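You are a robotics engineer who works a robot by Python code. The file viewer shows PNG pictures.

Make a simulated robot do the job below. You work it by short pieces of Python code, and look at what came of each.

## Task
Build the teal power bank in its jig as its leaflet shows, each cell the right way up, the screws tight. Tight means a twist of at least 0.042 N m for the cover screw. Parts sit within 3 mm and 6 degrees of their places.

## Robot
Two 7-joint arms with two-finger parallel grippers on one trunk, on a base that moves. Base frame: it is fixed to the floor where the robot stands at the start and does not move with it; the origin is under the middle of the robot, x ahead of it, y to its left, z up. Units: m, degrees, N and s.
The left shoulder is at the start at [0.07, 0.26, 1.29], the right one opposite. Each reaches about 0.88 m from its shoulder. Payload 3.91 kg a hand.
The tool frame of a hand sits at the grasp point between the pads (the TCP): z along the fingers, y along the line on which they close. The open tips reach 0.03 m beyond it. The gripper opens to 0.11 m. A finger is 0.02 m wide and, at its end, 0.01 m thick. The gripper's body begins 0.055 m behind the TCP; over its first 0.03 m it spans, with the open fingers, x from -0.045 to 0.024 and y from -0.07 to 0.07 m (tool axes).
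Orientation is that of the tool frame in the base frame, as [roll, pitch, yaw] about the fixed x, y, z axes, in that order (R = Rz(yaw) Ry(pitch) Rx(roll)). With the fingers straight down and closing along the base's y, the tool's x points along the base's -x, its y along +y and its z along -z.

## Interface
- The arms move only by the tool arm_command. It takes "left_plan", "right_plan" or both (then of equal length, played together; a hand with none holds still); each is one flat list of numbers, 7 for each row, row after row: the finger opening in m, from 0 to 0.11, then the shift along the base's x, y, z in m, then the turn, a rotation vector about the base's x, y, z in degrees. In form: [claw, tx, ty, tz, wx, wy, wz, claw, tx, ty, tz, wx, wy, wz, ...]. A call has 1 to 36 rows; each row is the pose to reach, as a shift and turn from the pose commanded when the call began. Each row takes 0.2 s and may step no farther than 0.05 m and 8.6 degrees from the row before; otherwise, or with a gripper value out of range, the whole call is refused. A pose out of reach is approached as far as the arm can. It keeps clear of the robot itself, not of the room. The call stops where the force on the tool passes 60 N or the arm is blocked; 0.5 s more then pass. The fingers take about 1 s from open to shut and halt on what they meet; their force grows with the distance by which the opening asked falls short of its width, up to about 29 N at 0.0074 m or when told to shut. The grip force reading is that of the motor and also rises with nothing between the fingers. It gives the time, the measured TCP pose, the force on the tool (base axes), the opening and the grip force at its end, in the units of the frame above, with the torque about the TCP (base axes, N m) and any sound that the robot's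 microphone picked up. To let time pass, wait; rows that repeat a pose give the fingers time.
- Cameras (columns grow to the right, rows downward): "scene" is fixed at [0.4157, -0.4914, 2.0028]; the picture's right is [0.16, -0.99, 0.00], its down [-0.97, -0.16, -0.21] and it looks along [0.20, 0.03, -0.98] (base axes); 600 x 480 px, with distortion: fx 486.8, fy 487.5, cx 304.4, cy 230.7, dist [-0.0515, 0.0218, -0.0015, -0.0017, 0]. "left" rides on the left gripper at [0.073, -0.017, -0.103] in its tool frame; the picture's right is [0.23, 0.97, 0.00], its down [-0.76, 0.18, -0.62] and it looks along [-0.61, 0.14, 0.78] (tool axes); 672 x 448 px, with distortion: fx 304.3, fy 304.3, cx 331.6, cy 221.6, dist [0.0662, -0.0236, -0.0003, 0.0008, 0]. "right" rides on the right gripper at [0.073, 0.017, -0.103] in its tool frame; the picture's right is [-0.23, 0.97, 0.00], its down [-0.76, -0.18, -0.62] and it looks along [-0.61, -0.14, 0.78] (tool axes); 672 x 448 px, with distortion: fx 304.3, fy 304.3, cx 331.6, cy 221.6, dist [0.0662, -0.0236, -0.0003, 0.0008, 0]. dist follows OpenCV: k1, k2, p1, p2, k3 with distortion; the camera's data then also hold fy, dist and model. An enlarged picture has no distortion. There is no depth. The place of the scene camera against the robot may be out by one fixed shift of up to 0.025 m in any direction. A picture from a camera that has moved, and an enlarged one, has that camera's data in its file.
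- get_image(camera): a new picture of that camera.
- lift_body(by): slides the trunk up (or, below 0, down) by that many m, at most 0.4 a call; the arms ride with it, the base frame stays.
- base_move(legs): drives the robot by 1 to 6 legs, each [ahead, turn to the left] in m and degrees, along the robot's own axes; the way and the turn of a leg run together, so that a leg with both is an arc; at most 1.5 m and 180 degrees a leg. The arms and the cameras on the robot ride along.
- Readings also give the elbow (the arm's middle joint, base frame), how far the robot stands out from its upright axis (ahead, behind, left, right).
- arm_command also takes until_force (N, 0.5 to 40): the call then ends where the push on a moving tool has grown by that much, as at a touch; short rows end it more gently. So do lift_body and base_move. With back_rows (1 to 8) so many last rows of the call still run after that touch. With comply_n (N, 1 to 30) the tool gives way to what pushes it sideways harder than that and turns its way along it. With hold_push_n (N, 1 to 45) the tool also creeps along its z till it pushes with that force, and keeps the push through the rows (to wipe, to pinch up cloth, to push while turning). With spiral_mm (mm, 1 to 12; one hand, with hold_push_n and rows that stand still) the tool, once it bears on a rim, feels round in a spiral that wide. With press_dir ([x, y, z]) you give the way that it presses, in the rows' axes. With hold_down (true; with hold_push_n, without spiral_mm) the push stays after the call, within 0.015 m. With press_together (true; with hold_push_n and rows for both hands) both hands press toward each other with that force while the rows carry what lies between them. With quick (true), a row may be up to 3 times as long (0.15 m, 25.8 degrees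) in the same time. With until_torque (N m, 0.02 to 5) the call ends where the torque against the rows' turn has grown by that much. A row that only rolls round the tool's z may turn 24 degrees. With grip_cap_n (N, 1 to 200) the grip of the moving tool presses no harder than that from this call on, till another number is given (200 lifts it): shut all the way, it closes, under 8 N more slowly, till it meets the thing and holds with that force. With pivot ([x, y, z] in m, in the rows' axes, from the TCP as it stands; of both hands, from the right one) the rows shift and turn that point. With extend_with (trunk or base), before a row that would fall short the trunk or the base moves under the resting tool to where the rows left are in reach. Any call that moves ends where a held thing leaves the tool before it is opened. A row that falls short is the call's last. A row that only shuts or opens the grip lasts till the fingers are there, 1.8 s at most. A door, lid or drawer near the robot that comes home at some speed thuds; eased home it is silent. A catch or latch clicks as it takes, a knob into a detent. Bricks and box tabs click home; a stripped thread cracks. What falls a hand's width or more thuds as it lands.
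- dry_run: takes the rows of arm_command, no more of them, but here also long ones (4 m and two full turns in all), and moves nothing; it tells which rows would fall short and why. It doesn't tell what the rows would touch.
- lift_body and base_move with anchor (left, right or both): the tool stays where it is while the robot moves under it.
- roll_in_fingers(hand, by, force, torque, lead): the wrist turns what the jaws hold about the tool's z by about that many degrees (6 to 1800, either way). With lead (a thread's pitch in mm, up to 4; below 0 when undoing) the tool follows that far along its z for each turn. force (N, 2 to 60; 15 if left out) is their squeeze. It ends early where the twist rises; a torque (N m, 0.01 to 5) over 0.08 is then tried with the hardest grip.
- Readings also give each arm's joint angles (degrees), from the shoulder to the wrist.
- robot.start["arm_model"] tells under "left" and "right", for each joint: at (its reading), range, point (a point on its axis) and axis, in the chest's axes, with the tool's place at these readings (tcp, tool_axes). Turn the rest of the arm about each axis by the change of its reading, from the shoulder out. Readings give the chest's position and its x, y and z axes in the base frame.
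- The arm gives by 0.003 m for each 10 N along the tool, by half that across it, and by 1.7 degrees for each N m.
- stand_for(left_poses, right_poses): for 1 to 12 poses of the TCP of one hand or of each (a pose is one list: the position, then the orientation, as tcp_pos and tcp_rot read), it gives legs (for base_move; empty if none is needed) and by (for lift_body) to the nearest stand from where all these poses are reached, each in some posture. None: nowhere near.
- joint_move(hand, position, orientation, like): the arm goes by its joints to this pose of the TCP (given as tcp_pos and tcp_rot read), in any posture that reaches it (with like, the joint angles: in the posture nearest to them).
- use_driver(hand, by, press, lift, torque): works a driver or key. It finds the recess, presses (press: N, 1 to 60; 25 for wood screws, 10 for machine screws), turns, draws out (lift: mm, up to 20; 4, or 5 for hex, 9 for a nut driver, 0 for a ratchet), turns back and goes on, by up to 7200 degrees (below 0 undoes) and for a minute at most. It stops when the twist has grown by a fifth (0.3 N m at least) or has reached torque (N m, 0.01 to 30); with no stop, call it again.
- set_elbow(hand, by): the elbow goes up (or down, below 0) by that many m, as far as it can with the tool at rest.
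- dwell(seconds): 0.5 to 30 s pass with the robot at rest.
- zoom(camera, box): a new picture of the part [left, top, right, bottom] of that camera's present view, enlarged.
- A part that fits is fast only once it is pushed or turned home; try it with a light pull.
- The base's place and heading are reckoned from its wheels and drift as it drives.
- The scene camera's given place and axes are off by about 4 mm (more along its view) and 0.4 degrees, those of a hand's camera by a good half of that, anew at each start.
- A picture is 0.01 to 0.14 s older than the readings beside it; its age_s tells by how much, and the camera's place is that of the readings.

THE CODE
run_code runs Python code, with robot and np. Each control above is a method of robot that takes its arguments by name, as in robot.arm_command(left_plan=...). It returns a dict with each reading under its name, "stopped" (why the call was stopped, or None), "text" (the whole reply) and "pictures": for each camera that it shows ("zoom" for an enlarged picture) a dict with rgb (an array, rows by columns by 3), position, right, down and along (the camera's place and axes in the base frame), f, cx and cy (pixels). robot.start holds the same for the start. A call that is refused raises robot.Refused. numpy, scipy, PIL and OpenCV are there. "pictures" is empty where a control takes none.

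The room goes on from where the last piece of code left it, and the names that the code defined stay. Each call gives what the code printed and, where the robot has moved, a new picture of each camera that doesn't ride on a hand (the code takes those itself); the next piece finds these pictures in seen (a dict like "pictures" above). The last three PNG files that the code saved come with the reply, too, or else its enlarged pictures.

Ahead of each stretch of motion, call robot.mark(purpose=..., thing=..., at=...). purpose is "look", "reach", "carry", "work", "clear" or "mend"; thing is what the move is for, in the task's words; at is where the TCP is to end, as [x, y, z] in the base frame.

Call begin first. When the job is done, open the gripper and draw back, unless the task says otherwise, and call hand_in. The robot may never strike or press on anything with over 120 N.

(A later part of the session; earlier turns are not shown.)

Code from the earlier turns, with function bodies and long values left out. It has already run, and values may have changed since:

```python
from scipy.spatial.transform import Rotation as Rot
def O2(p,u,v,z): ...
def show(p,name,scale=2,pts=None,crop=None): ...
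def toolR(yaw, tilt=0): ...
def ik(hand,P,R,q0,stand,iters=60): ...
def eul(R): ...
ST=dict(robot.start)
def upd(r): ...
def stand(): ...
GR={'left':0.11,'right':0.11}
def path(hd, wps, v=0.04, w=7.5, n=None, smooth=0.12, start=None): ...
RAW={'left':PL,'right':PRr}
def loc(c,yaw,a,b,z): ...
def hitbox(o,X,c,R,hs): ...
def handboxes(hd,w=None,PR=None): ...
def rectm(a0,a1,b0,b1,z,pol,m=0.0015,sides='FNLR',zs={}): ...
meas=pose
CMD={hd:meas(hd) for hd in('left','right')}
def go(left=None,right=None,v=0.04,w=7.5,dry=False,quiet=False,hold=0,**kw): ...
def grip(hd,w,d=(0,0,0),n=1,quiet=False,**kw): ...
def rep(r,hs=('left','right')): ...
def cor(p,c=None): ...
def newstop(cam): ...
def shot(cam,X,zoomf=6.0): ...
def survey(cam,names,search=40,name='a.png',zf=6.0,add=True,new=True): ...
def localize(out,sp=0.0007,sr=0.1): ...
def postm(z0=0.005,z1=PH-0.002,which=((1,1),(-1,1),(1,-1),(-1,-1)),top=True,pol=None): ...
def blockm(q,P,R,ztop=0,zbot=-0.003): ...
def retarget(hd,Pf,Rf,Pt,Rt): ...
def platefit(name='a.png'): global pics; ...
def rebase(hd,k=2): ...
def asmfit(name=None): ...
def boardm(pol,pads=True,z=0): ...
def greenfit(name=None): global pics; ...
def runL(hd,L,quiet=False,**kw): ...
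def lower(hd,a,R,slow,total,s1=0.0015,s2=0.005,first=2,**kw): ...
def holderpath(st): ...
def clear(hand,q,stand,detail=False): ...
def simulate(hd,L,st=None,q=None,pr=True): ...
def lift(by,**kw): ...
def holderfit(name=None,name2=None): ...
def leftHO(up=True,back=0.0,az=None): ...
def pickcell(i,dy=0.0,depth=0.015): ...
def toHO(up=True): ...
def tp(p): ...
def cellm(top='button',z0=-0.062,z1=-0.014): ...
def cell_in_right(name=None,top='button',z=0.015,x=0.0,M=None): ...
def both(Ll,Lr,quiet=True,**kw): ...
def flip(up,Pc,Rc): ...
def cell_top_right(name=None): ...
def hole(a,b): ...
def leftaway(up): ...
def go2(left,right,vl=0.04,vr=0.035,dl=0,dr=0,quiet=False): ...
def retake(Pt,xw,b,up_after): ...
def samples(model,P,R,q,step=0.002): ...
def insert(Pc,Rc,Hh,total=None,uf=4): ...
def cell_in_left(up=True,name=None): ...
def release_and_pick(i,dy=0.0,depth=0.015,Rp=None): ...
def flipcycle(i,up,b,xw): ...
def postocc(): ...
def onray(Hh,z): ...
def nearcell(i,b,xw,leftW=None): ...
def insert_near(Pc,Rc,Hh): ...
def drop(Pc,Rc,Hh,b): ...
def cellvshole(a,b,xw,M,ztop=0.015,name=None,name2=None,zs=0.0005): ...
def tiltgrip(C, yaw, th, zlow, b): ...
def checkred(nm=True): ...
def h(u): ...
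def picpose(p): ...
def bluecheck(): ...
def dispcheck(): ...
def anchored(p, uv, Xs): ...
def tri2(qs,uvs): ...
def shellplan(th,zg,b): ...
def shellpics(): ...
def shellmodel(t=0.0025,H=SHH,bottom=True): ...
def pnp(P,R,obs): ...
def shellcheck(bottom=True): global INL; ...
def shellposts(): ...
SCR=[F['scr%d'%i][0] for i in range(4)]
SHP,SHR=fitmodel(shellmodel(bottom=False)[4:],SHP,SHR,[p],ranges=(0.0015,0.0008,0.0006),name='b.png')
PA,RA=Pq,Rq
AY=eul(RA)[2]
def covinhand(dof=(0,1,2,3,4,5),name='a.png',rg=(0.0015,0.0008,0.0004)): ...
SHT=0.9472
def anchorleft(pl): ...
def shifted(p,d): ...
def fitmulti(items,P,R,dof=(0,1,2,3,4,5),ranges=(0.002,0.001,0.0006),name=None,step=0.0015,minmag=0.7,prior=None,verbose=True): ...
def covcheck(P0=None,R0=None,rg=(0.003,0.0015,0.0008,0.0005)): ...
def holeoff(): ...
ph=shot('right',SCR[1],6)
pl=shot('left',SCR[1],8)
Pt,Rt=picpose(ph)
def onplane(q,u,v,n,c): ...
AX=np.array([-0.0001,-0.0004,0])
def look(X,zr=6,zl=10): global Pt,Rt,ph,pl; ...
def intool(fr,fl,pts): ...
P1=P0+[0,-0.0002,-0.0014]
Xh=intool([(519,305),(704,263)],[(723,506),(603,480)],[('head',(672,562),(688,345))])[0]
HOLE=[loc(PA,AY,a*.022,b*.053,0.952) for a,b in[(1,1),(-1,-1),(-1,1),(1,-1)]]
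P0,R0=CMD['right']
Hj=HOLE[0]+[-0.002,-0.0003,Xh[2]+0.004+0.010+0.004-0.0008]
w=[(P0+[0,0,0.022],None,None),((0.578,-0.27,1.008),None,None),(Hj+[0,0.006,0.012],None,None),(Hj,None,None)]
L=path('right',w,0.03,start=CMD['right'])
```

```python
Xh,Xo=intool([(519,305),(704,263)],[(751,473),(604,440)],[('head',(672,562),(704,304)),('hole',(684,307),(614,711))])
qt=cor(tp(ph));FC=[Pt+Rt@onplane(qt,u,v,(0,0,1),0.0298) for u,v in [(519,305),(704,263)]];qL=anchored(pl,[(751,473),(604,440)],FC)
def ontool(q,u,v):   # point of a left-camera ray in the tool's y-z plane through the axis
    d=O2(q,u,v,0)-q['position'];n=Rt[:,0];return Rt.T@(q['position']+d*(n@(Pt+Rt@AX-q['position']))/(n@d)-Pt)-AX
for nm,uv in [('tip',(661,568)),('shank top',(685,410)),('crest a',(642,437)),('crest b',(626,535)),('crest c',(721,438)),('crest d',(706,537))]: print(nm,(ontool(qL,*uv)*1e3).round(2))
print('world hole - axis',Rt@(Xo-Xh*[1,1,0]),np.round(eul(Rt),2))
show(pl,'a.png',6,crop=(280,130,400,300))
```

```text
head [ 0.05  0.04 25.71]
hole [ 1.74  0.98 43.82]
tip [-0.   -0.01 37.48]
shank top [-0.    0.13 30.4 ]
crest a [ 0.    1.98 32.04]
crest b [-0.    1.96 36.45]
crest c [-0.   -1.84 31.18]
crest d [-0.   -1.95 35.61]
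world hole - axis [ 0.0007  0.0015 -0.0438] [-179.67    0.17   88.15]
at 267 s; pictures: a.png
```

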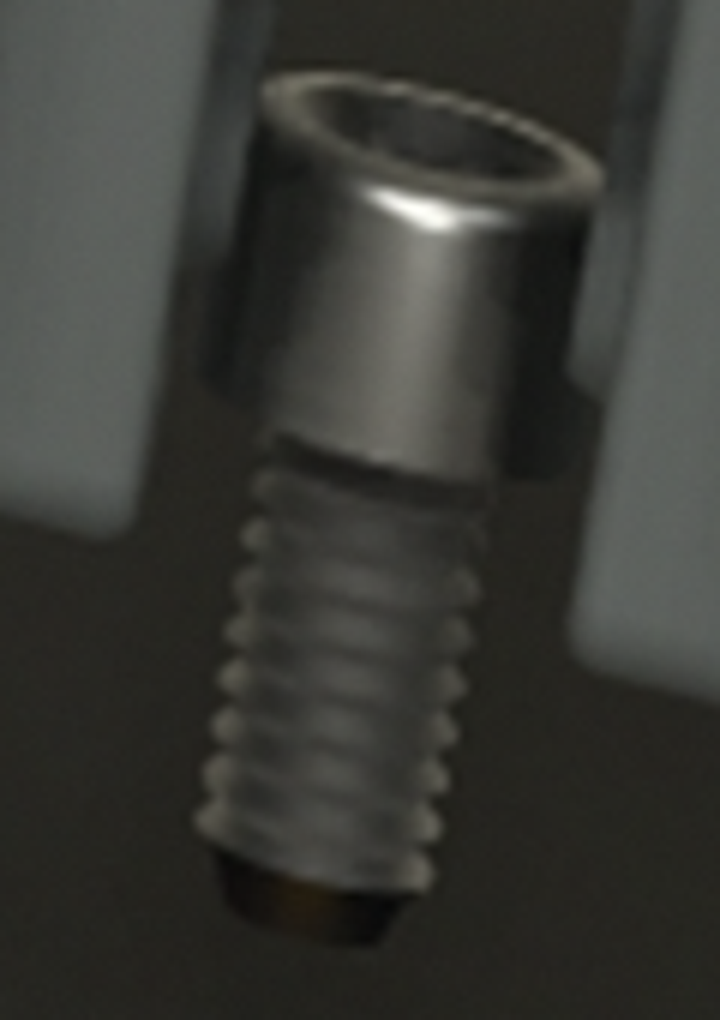

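```python
P0,R0=CMD['right'];R1=Rot.from_rotvec([0.1,-0.28,0],degrees=True).as_matrix()@R0
r=go(right=[(P0+[0.0007,0.0015,-0.002],R1,None),(P0+[0.0007,0.0015,-0.0053],R1,None)],v=0.004)
look(0,6,12)
```

```text
right meas-cmd [ 2.44  0.1  -0.21 -0.11 -0.02  0.2 ]
t 267.7 stopped: None
  right [0.585, -0.3462, 0.9897] [179.7, 0.0, 88.2] F [0.1, 0.2, -0.8] M [0.02, -0.01, 0.0] w 0.0057 g 29.0
     q [95.6, 23.4, -113.3, 115.9, -68.6, -4.5, -96.5] {'shelf': 0.141, 'back': 0.287, 'wall': 0.215, 'bench': 0.194}
at 268 s; pictures: scene, a.png, b.png
```

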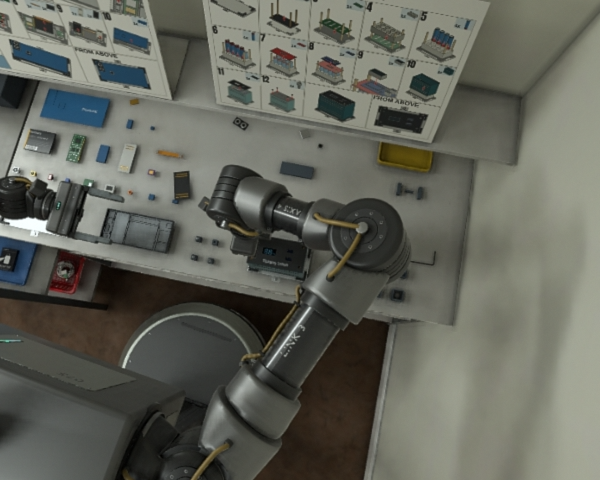

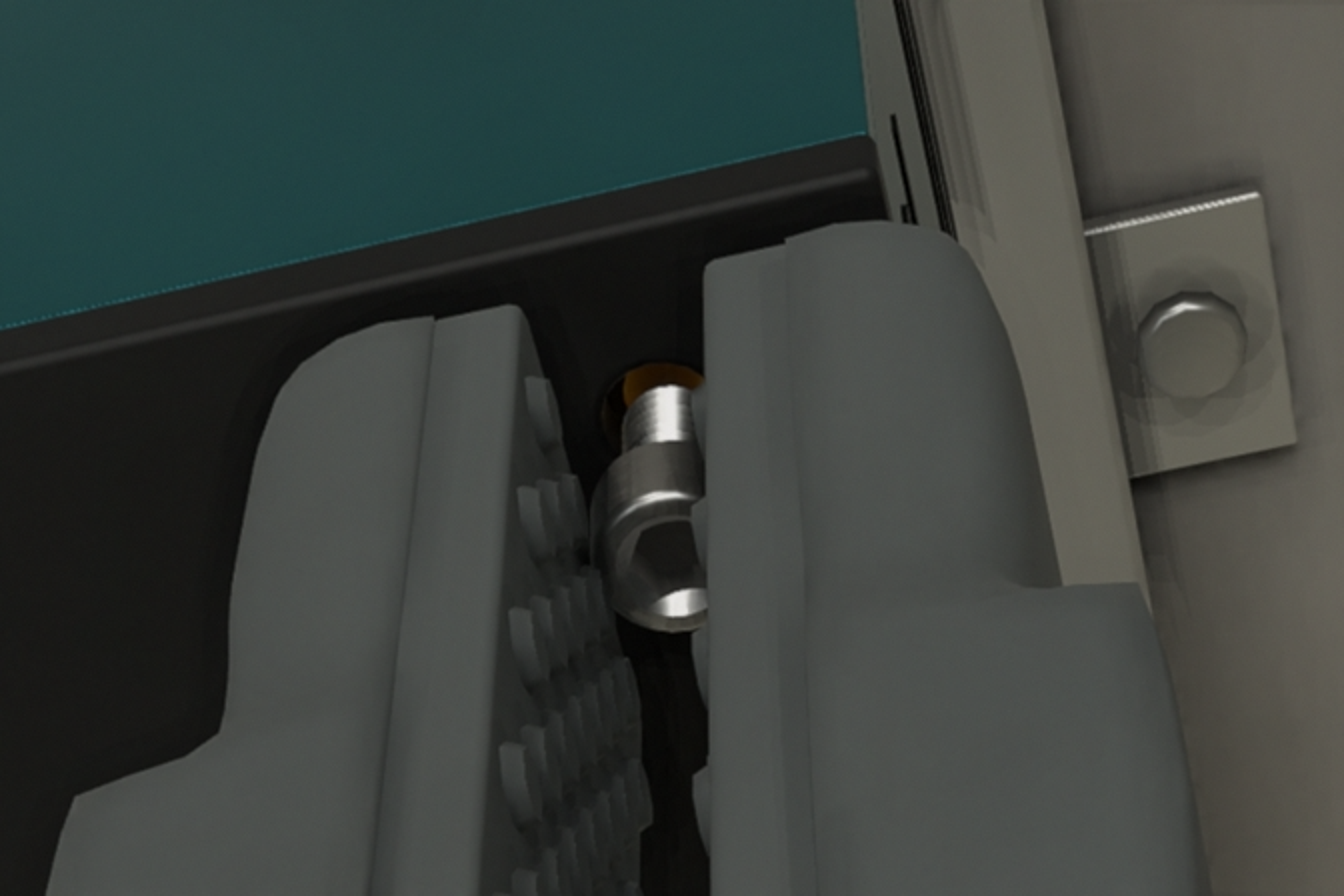

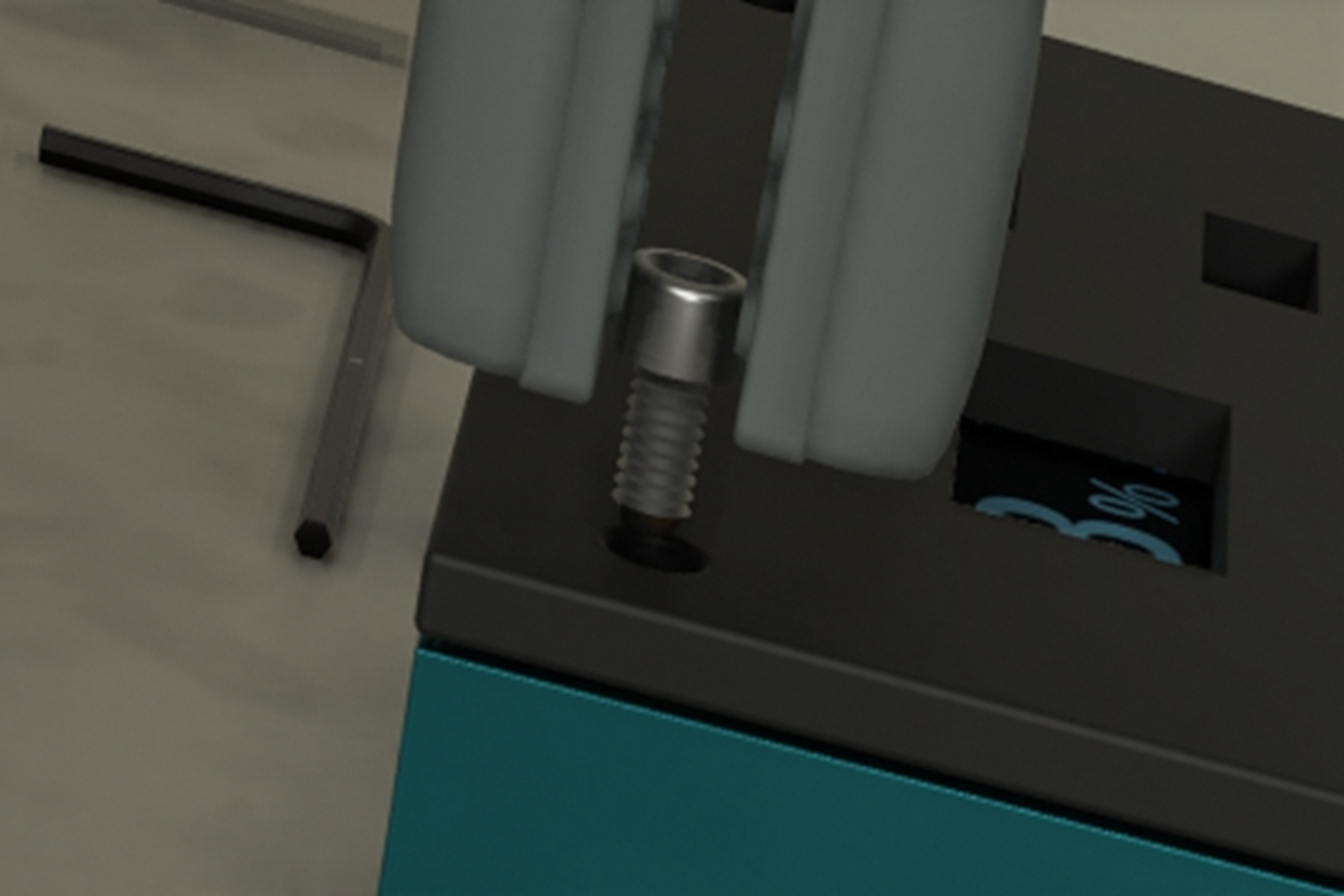

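```python
Xh,Xo=intool([(519,305),(704,263)],[(736,439),(589,405)],[('head',(672,562),(690,270)),('hole',(657,420),(654,549))])
d=Rt@(Xo-Xh*[1,1,0]);print(d)
a=CMD['right'][0]+[d[0]*0.8+0.0001,d[1]*0.8,-0.001]
r=lower('right',a,CMD['right'][1],0.008,0.008,s1=0.0012,first=1,until_force=3)
print(r['text'][-400:])
look(0,6,12)
```

```text
head [ 0.1   0.05 25.63]
hole [-0.39 -0.65 38.42]
[-0.0006 -0.0004 -0.0384]
t 269.5 stopped: stopped in row 7 (right hand): the force on the tool changed by as much as was asked; the commanded pose now lies on the row's line, as far along as the tool got
  right [0.585, -0.3464, 0.9832] [179.8, 0.0, 88.2] F [0.0, 0.4, 0.2] M [0.01, 0.02, -0.01] w 0.0057 g 29.1
     q [94.9, 23.5, -113.6, 115.5, -68.3, -5.2, -97.0] {'shelf': 0.141, 'back': 0.287, 'wall': 0.214, 'bench': 0.188}
up): [-0.831, 0.109]
robot x, y, heading: [0.1729, -0.1092, -9.0]
stands out: [0.503, 0.284, 0.645, 0.457]
chest position: [0.172, -0.1105, 1.3211]
chest axes: [[0.9875, -0.1579, -0.0001], [0.1579, 0.9875, -0.0001], [0.0001, 0.0001, 1.0]]
stopped in row 7 (right hand): the force on the tool changed by as much as was asked; the commanded pose now lies on the row's line, as far along as the tool got
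at 269 s; pictures: scene, a.png, b.png
```

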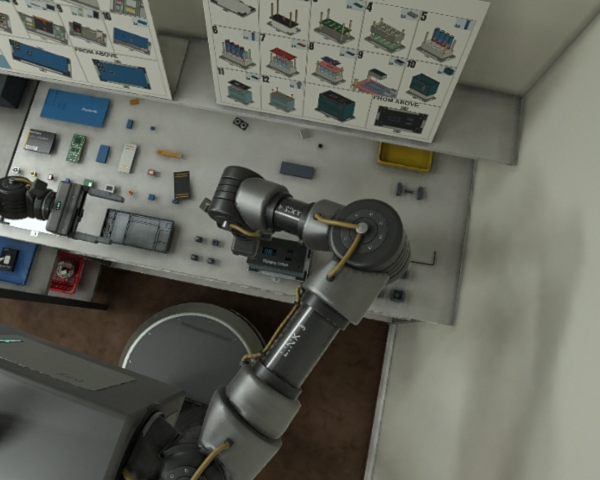

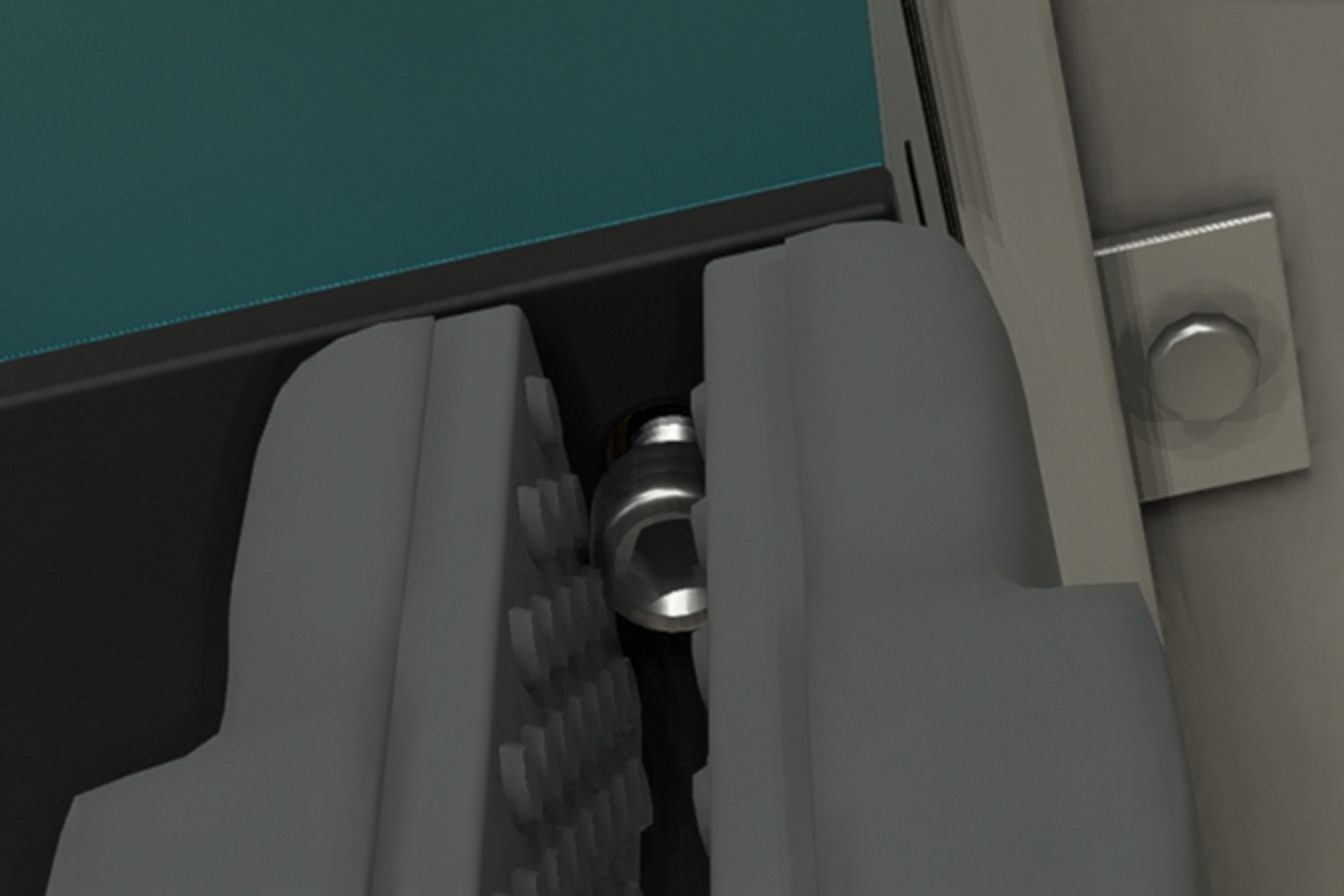

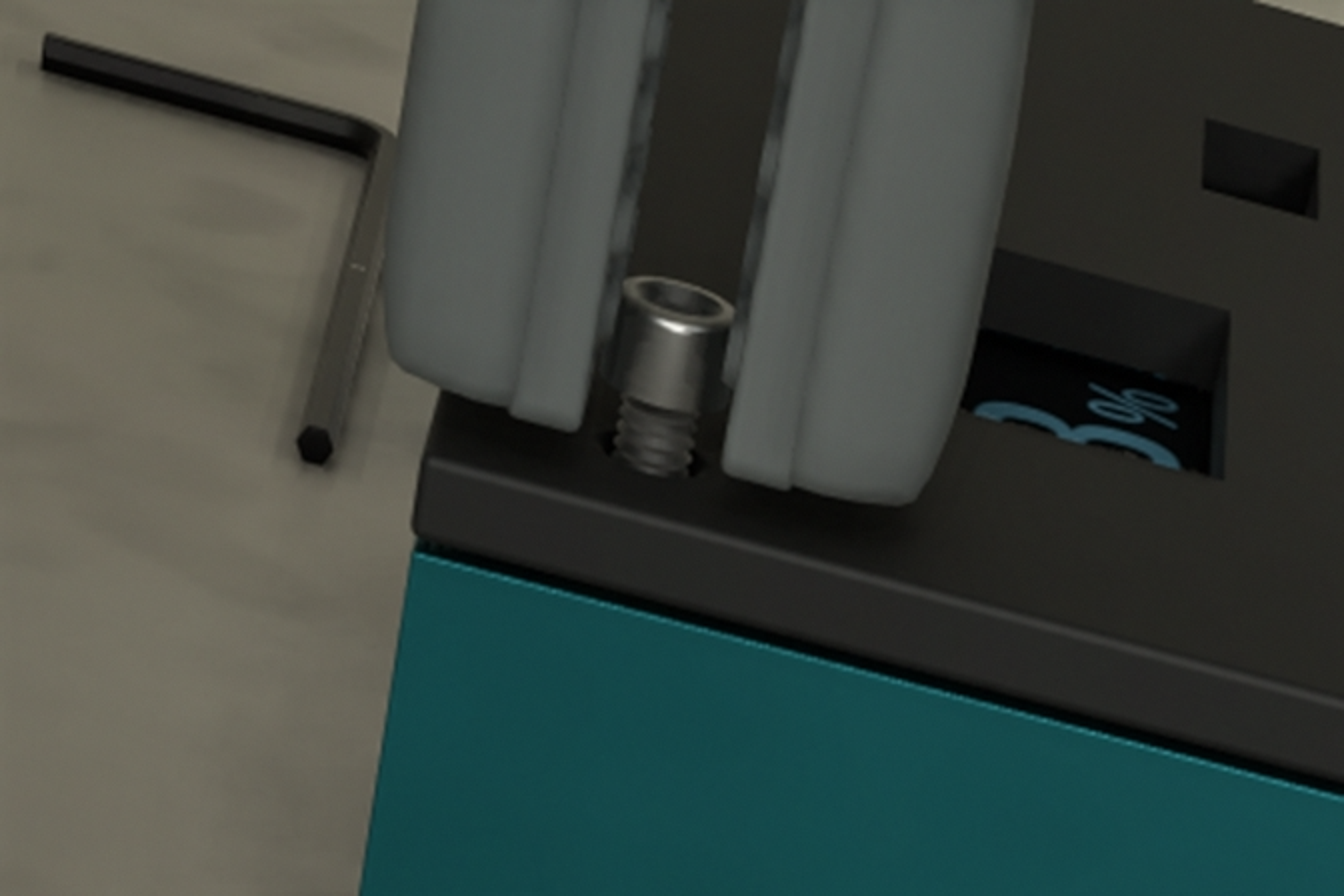

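```python
robot.mark(purpose='work',thing='first cover screw',at=[float(x) for x in meas('right')[0]-[0,0,0.003]])
r=upd(robot.roll_in_fingers(hand='right',by=360,lead=0.7,torque=0.065))
print(r['text'])
look(0,6,12)
```

```text
time: 287.1
left_tcp_pos: [0.5708, -0.0193, 0.9855]
left_tcp_rot: [178.5, -82.2, -90.8]
left_ft_force: [0.2, -0.9, 0.7]
left_mean force: [0.04, -0.21, -0.08]
left_moment: [-0.02, 0.02, 0.0]
left_width: 0.0837
left_grip_force: 0.0
left_joint angles: [51.5, 59.1, -103.7, 113.4, 7.8, 25.8, -135.0]
left_elbow: [0.4989, 0.4133, 1.1838]
right_tcp_pos: [0.5846, -0.3463, 0.9834]
right_tcp_rot: [179.8, -0.3, -91.9]
right_ft_force: [0.1, -0.3, -0.1]
right_mean force: [-0.09, -0.04, -0.14]
right_moment: [0.02, -0.03, -0.02]
right_width: 0.0127
right_grip_force: 0.1
right_joint angles: [83.3, 25.7, -96.8, 113.6, -83.8, -9.5, 80.6]
right_elbow: [0.5236, -0.5694, 1.2834]
trunk travel left (down, up): [-0.832, 0.108]
robot x, y, heading: [0.1729, -0.1092, -9.0]
stands out: [0.508, 0.284, 0.644, 0.46]
chest position: [0.1725, -0.1107, 1.3255]
chest axes: [[0.9875, -0.1579, -0.0002], [0.1579, 0.9875, -0.0001], [0.0002, 0.0001, 1.0]]
fingers rolled: 360.0
strokes: 3
at 287 s; pictures: scene, a.png, b.png
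```

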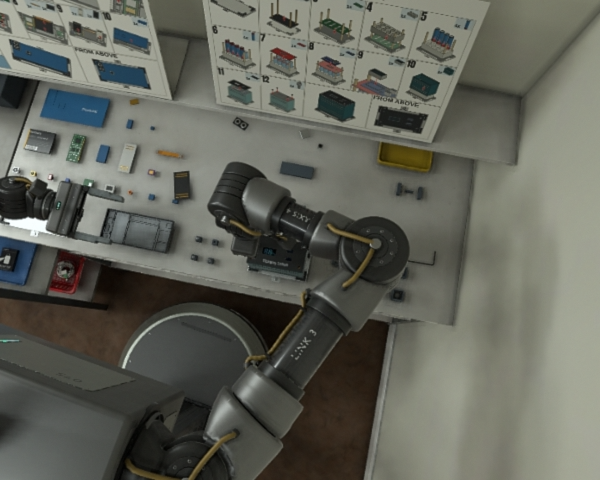

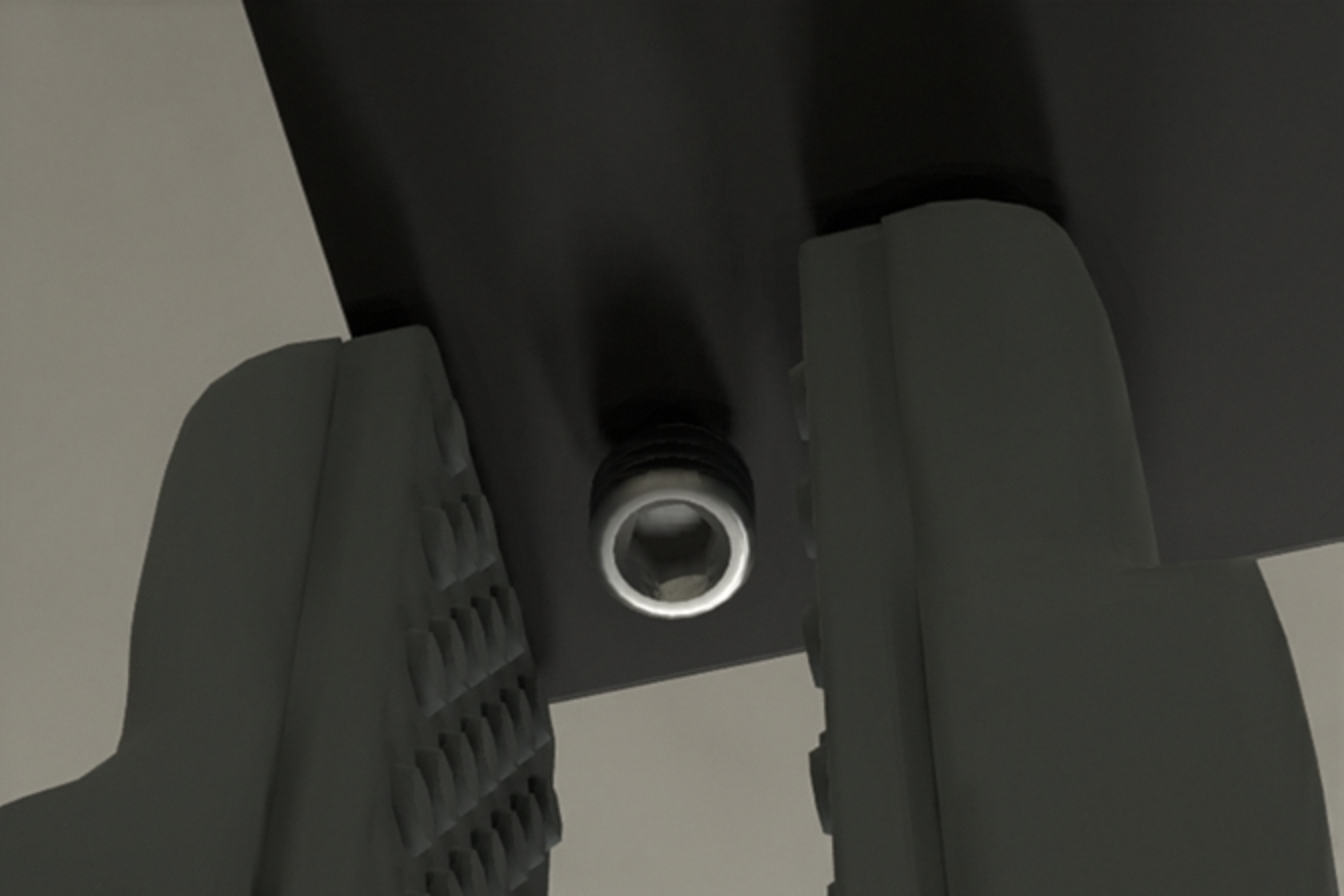

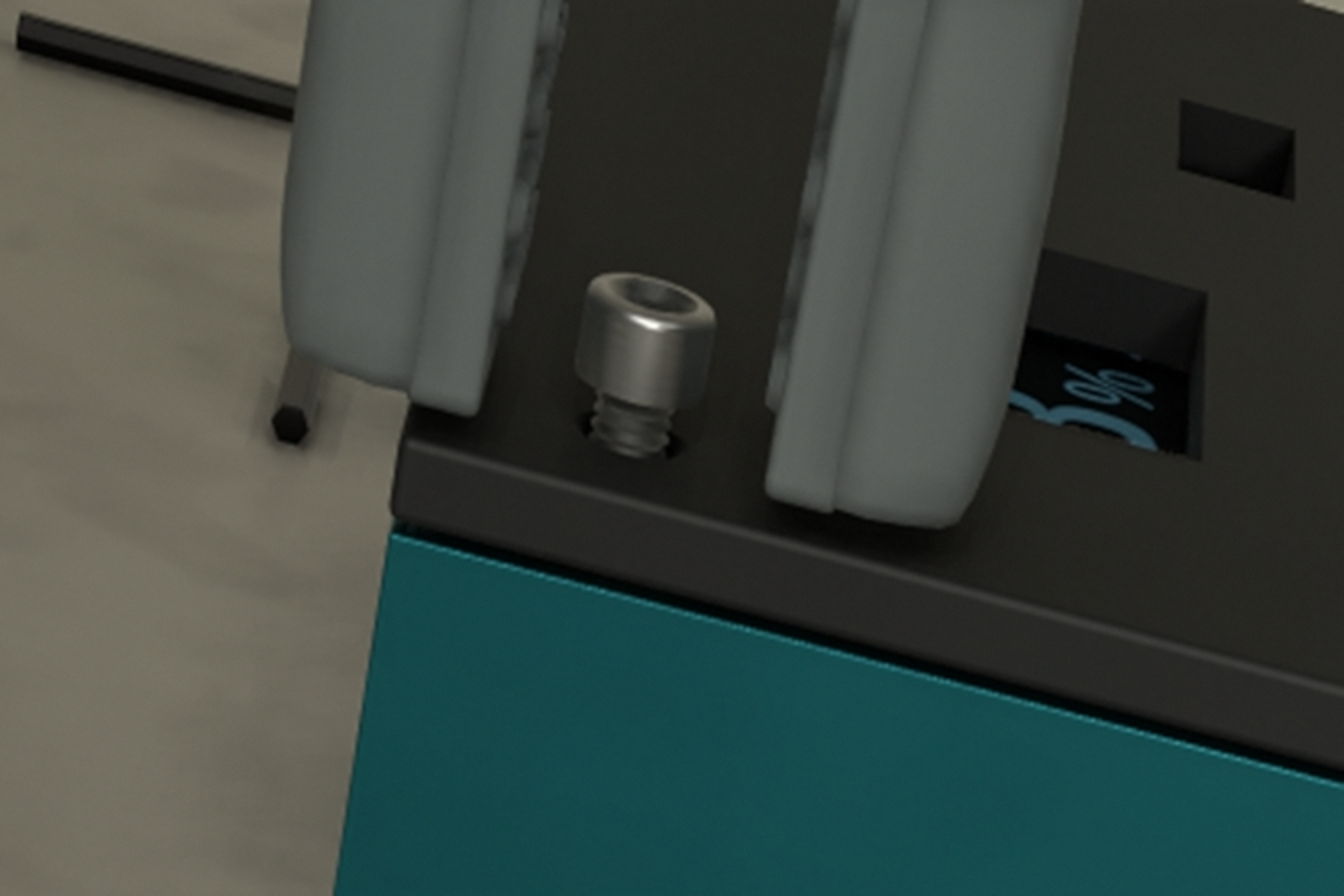

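```python
def roll(**kw):
    r=upd(robot.roll_in_fingers(hand='right',**kw));rep(r,('right',));T=r['text'].split('\n');i=[k for k,l in enumerate(T) if l.startswith('chest axes')][0];print(T[i-1],T[i+1:]);GR['right']=ST['right_width'];return r
r=roll(by=1500,lead=0.38,torque=0.065)
look(0,6,12)
```

```text
t 351.5 stopped: None
  right [0.5839, -0.3476, 0.9818] [180.0, -0.9, -162.5] F [-0.1, 0.6, 0.8] M [0.01, -0.04, 0.04] w 0.0123 g 0.1
     q [83.4, 25.7, -96.8, 113.0, -83.7, -8.5, 150.6] {'shelf': 0.133, 'back': 0.279, 'wall': 0.204, 'bench': 0.184}
  > fingers rolled: 1150.0
  > strokes: 7
chest position: [0.1721, -0.1095, 1.3228] ['fingers rolled: 1150.0', 'strokes: 7']
at 352 s; pictures: scene, a.png, b.png
```

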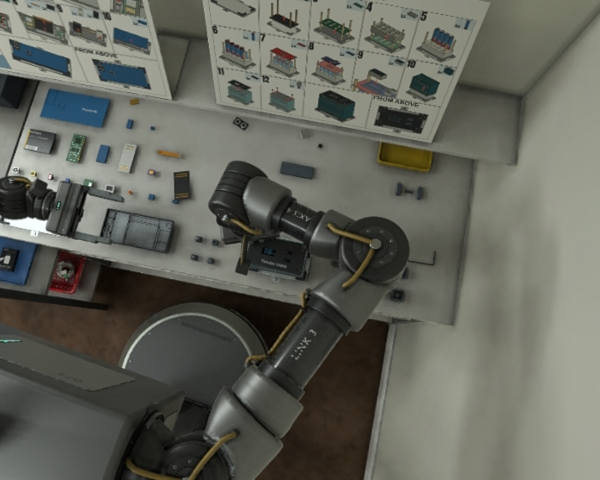

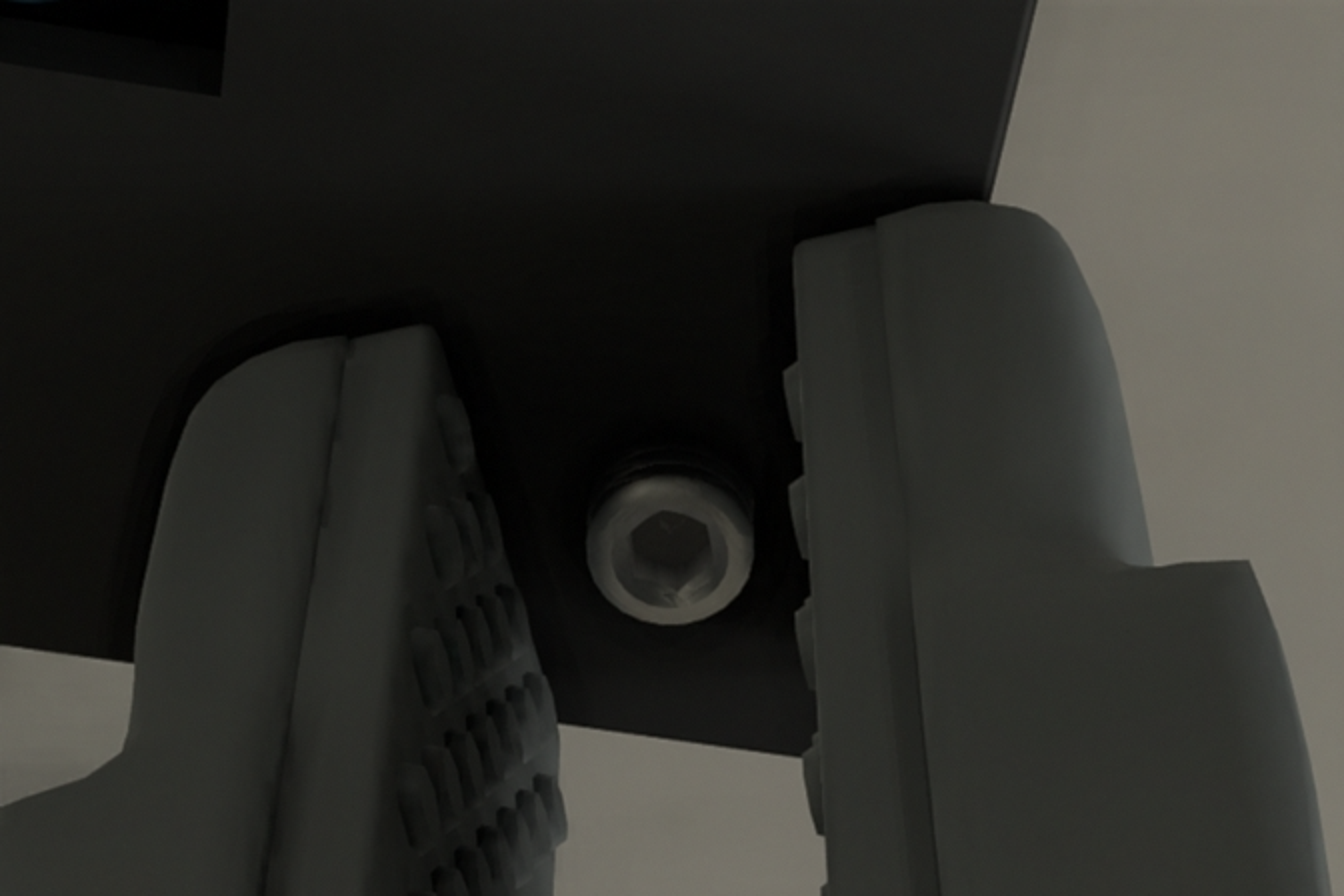

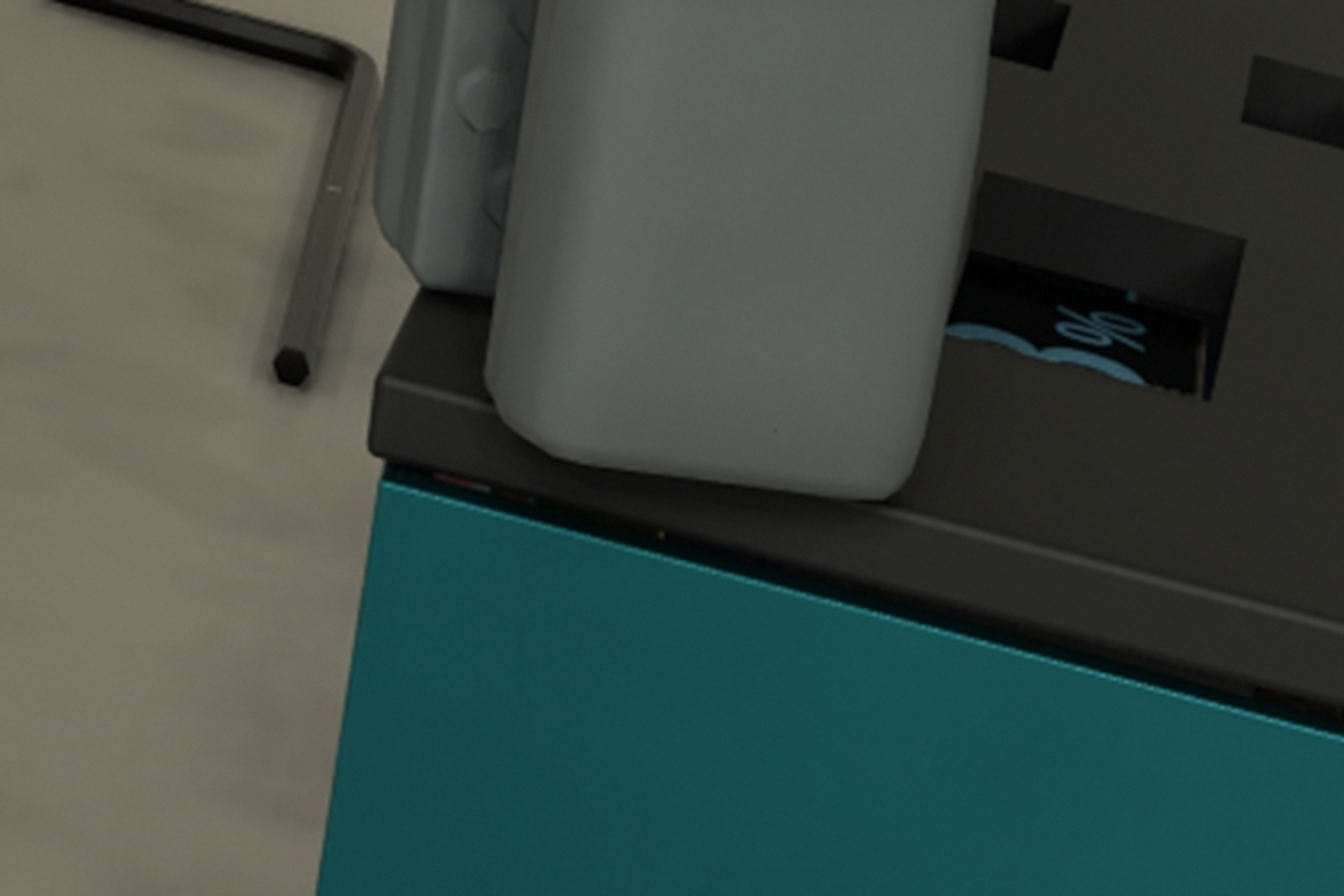

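```python
pl6=shot('left',loc(PA,AY,0,0.03,0.952),6);show(pl6,'a.png',2)
p=shot('scene',np.r_[PA[:2],0.95],6);show(p,'b.png',2)
show(RAW['right'],'c.png',2)
print(r['text'])
```

```text
time: 351.5
left_tcp_pos: [0.5708, -0.0193, 0.9855]
left_tcp_rot: [178.5, -82.2, -90.8]
left_ft_force: [-0.2, -0.2, 0.5]
left_mean force: [0.21, -0.05, -0.15]
left_moment: [0.04, 0.03, 0.01]
left_width: 0.0837
left_grip_force: 0.0
left_joint angles: [51.7, 59.2, -103.7, 113.7, 7.7, 25.7, -134.9]
left_elbow: [0.4972, 0.4173, 1.1822]
right_tcp_pos: [0.5839, -0.3476, 0.9818]
right_tcp_rot: [180.0, -0.9, -162.5]
right_ft_force: [-0.1, 0.6, 0.8]
right_mean force: [-0.03, 0.46, 0.38]
right_moment: [0.01, -0.04, 0.04]
right_width: 0.0123
right_grip_force: 0.1
right_joint angles: [83.4, 25.7, -96.8, 113.0, -83.7, -8.5, 150.6]
right_elbow: [0.5242, -0.5678, 1.2813]
trunk travel left (down, up): [-0.836, 0.104]
robot x, y, heading: [0.1729, -0.1092, -9.0]
stands out: [0.51, 0.284, 0.645, 0.46]
chest position: [0.1721, -0.1095, 1.3228]
chest axes: [[0.9875, -0.1579, -0.0001], [0.1579, 0.9875, -0.0001], [0.0002, 0.0001, 1.0]]
fingers rolled: 1150.0
strokes: 7
at 352 s; pictures: a.png, b.png, c.png
```

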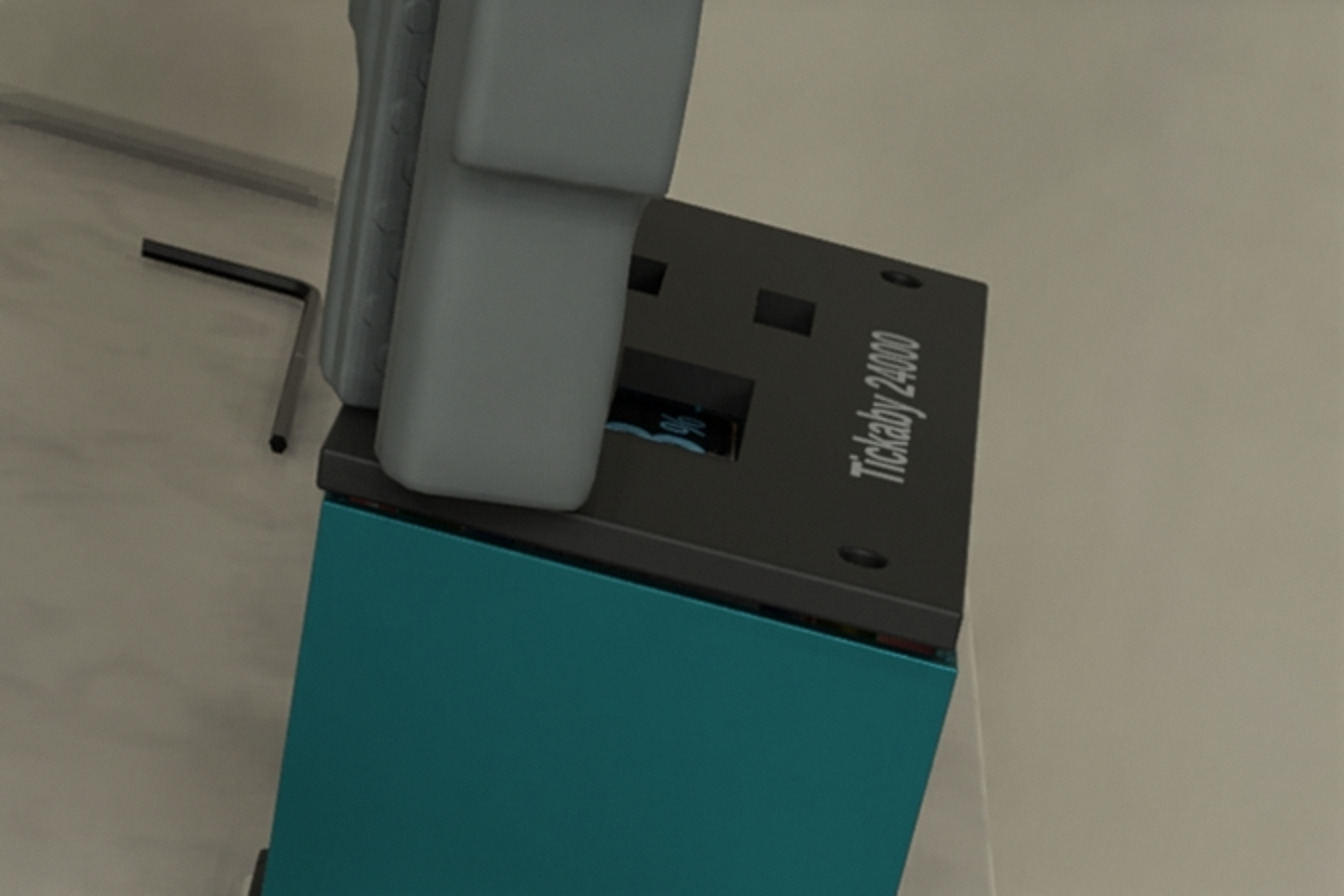

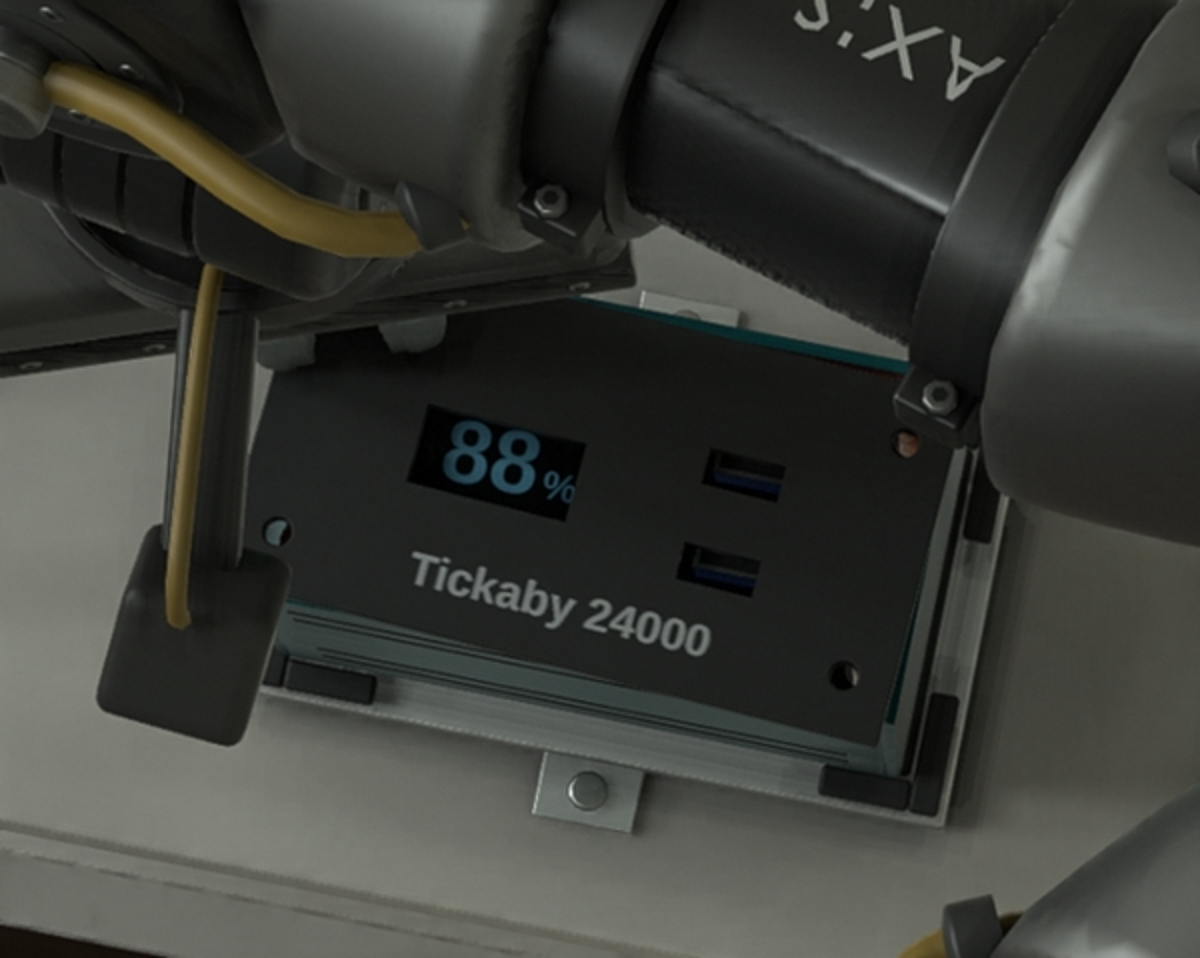

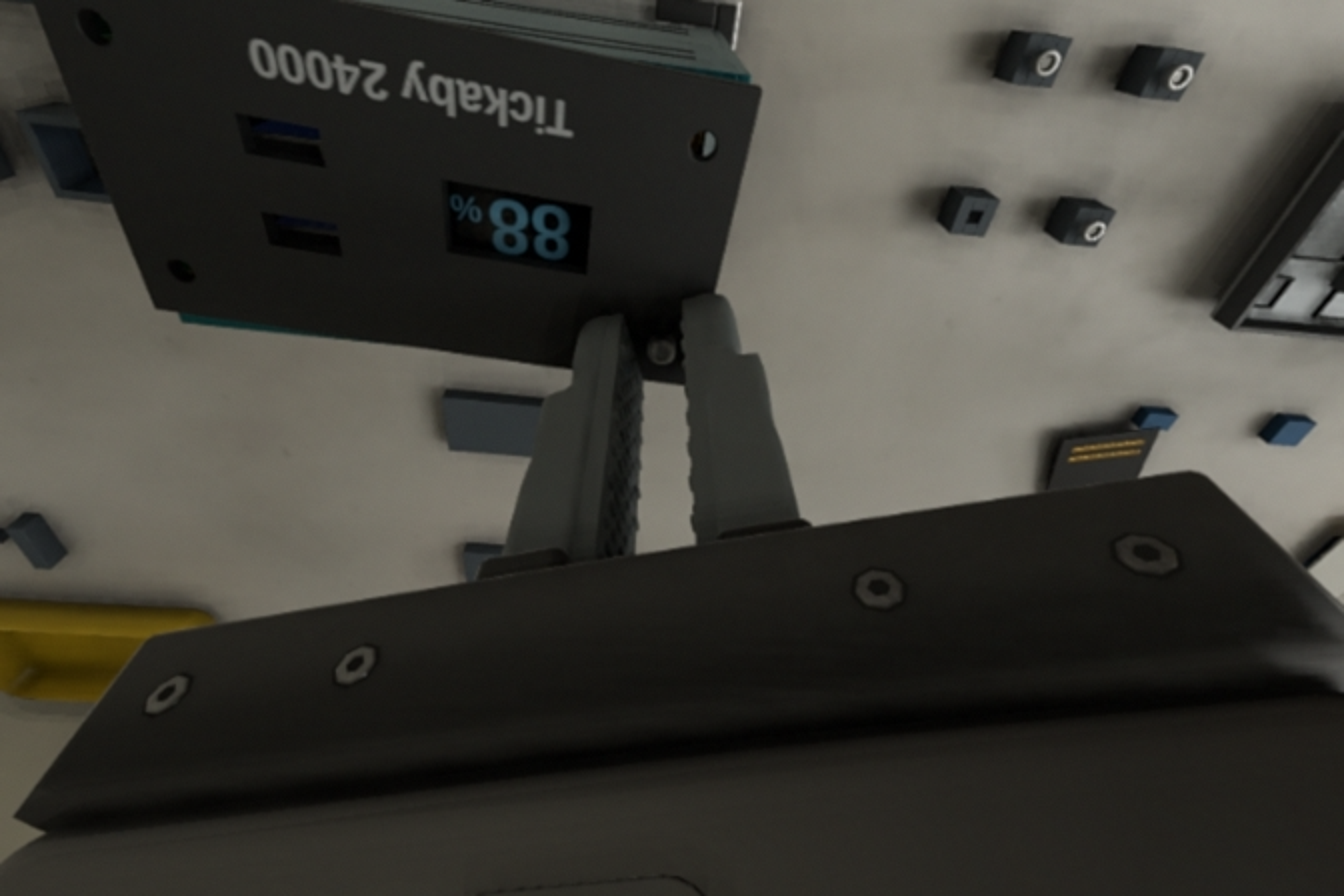

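```python
qs=cor(p)
Hs=np.array([O2(qs,u,v,0.953) for u,v in[(277,532),(845,675),(905,443)]]);print(Hs,'yaw',np.degrees(np.arctan2(*(Hs[0]-Hs[1])[1::-1]))-90)
print('nominal',np.array(HOLE)[[2,1,3]])
print('shell NR corner',O2(qs,893,722,SHT),'was',loc(SHP,eul(SHR)[2],-.033,-.062,SHT))
X=np.array([O2(qs,u,v,SHT) for u,v in[(590,297),(905,360)]]);print('shell far edge a',[(RA.T@(x-PA)*1e3)[:2].round(1) for x in X])
Pm,Rm=meas('right')
for cz in (1.32,1.37,1.41):
    st=list(stand());st[3]=cz;print('chest',cz)
    for X in HOLE:
        q_=np.array([95,24,-113,116,-68,-5,-97.]);q_,e_=ik('right',X+[0,0,0.033],toolR(88),q_,st);Q=[q_]
        for yw in range(80,-165,-8): q_,e_=ik('right',X+[0,0,0.033],toolR(yw),q_,st);Q.append(q_)
        Q=np.array(Q);print(Q[0].round(),Q[-1].round(),'q5 min',Q[:,4].min().round(1),clear('right',Q[0],st,True))
```

```text
[[ 0.5408 -0.3431  0.953 ]
 [ 0.5316 -0.4488  0.953 ]
 [ 0.575  -0.4526  0.953 ]] yaw -5.016915841180136
nominal [[ 0.5399 -0.346   0.952 ]
 [ 0.5363 -0.4519  0.952 ]
 [ 0.5803 -0.4534  0.952 ]]
shell NR corner [ 0.5253 -0.4585  0.9472] was [ 0.5247 -0.4606  0.9472]
shell far edge a [array([33.2,  9.9]), array([ 32.8, -49.1])]
chest 1.32
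[  95.   24. -113.  116.  -69.   -5.  -97.] [  86.   26. -100.  115.  -81.   -8.  149.] q5 min -80.9 {'shelf': 0.141, 'back': 0.287, 'wall': 0.213, 'bench': 0.188}
[  97.   42. -117.  125.  -68.   -8. -107.] [  93.   43. -111.  124.  -73.   -9.  141.] q5 min -73.2 {'shelf': 0.182, 'back': 0.328, 'wall': 0.116, 'bench': 0.188}
[  95.   25. -114.  125.  -70.   -9.  -89.] [  90.   26. -107.  125.  -75.   -9.  159.] q5 min -75.5 {'shelf': 0.18, 'back': 0.326, 'wall': 0.208, 'bench': 0.188}
[  97.   39. -117.  115.  -67.   -4. -113.] [  88.   41. -103.  114.  -78.   -7.  133.] q5 min -77.8 {'shelf': 0.144, 'back': 0.289, 'wall': 0.13, 'bench': 0.188}
chest 1.37
[  89.   23. -116.  111.  -66.  -10. -101.] [ 78.  26. -97. 109. -82. -15. 144.] q5 min -81.6 {'shelf': 0.135, 'back': 0.281, 'wall': 0.219, 'bench': 0.188}
[  90.   41. -119.  120.  -64.  -14. -111.] [  83.   43. -107.  119.  -73.  -15.  135.] q5 min -72.8 {'shelf': 0.177, 'back': 0.323, 'wall': 0.121, 'bench': 0.188}
[  88.   24. -117.  120.  -67.  -15.  -93.] [  81.   26. -105.  120.  -77.  -16.  153.] q5 min -77.1 {'shelf': 0.173, 'back': 0.319, 'wall': 0.212, 'bench': 0.188}
[  91.   38. -119.  111.  -63.   -9. -117.] [ 79.  41. -99. 109. -77. -13. 128.] q5 min -77.1 {'shelf': 0.139, 'back': 0.285, 'wall': 0.136, 'bench': 0.188}
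chest 1.41
[  84.   22. -118.  106.  -63.  -13. -105.] [ 70.  26. -94. 104. -82. -20. 138.] q5 min -82.2 {'shelf': 0.132, 'back': 0.278, 'wall': 0.224, 'bench': 0.188}
[  85.   40. -121.  115.  -60.  -17. -115.] [  74.   43. -103.  114.  -73.  -20.  130.] q5 min -72.7 {'shelf': 0.174, 'back': 0.32, 'wall': 0.127, 'bench': 0.188}
[  84.   23. -119.  115.  -64.  -18.  -98.] [  73.   27. -101.  114.  -78.  -22.  148.] q5 min -78.5 {'shelf': 0.169, 'back': 0.315, 'wall': 0.216, 'bench': 0.188}
[  86.   37. -120.  106.  -60.  -12. -120.] [ 71.  40. -95. 104. -77. -18. 123.] q5 min -76.7 {'shelf': 0.137, 'back': 0.283, 'wall': 0.142, 'bench': 0.188}
at 352 s; pictures: none, as the robot has not moved
```

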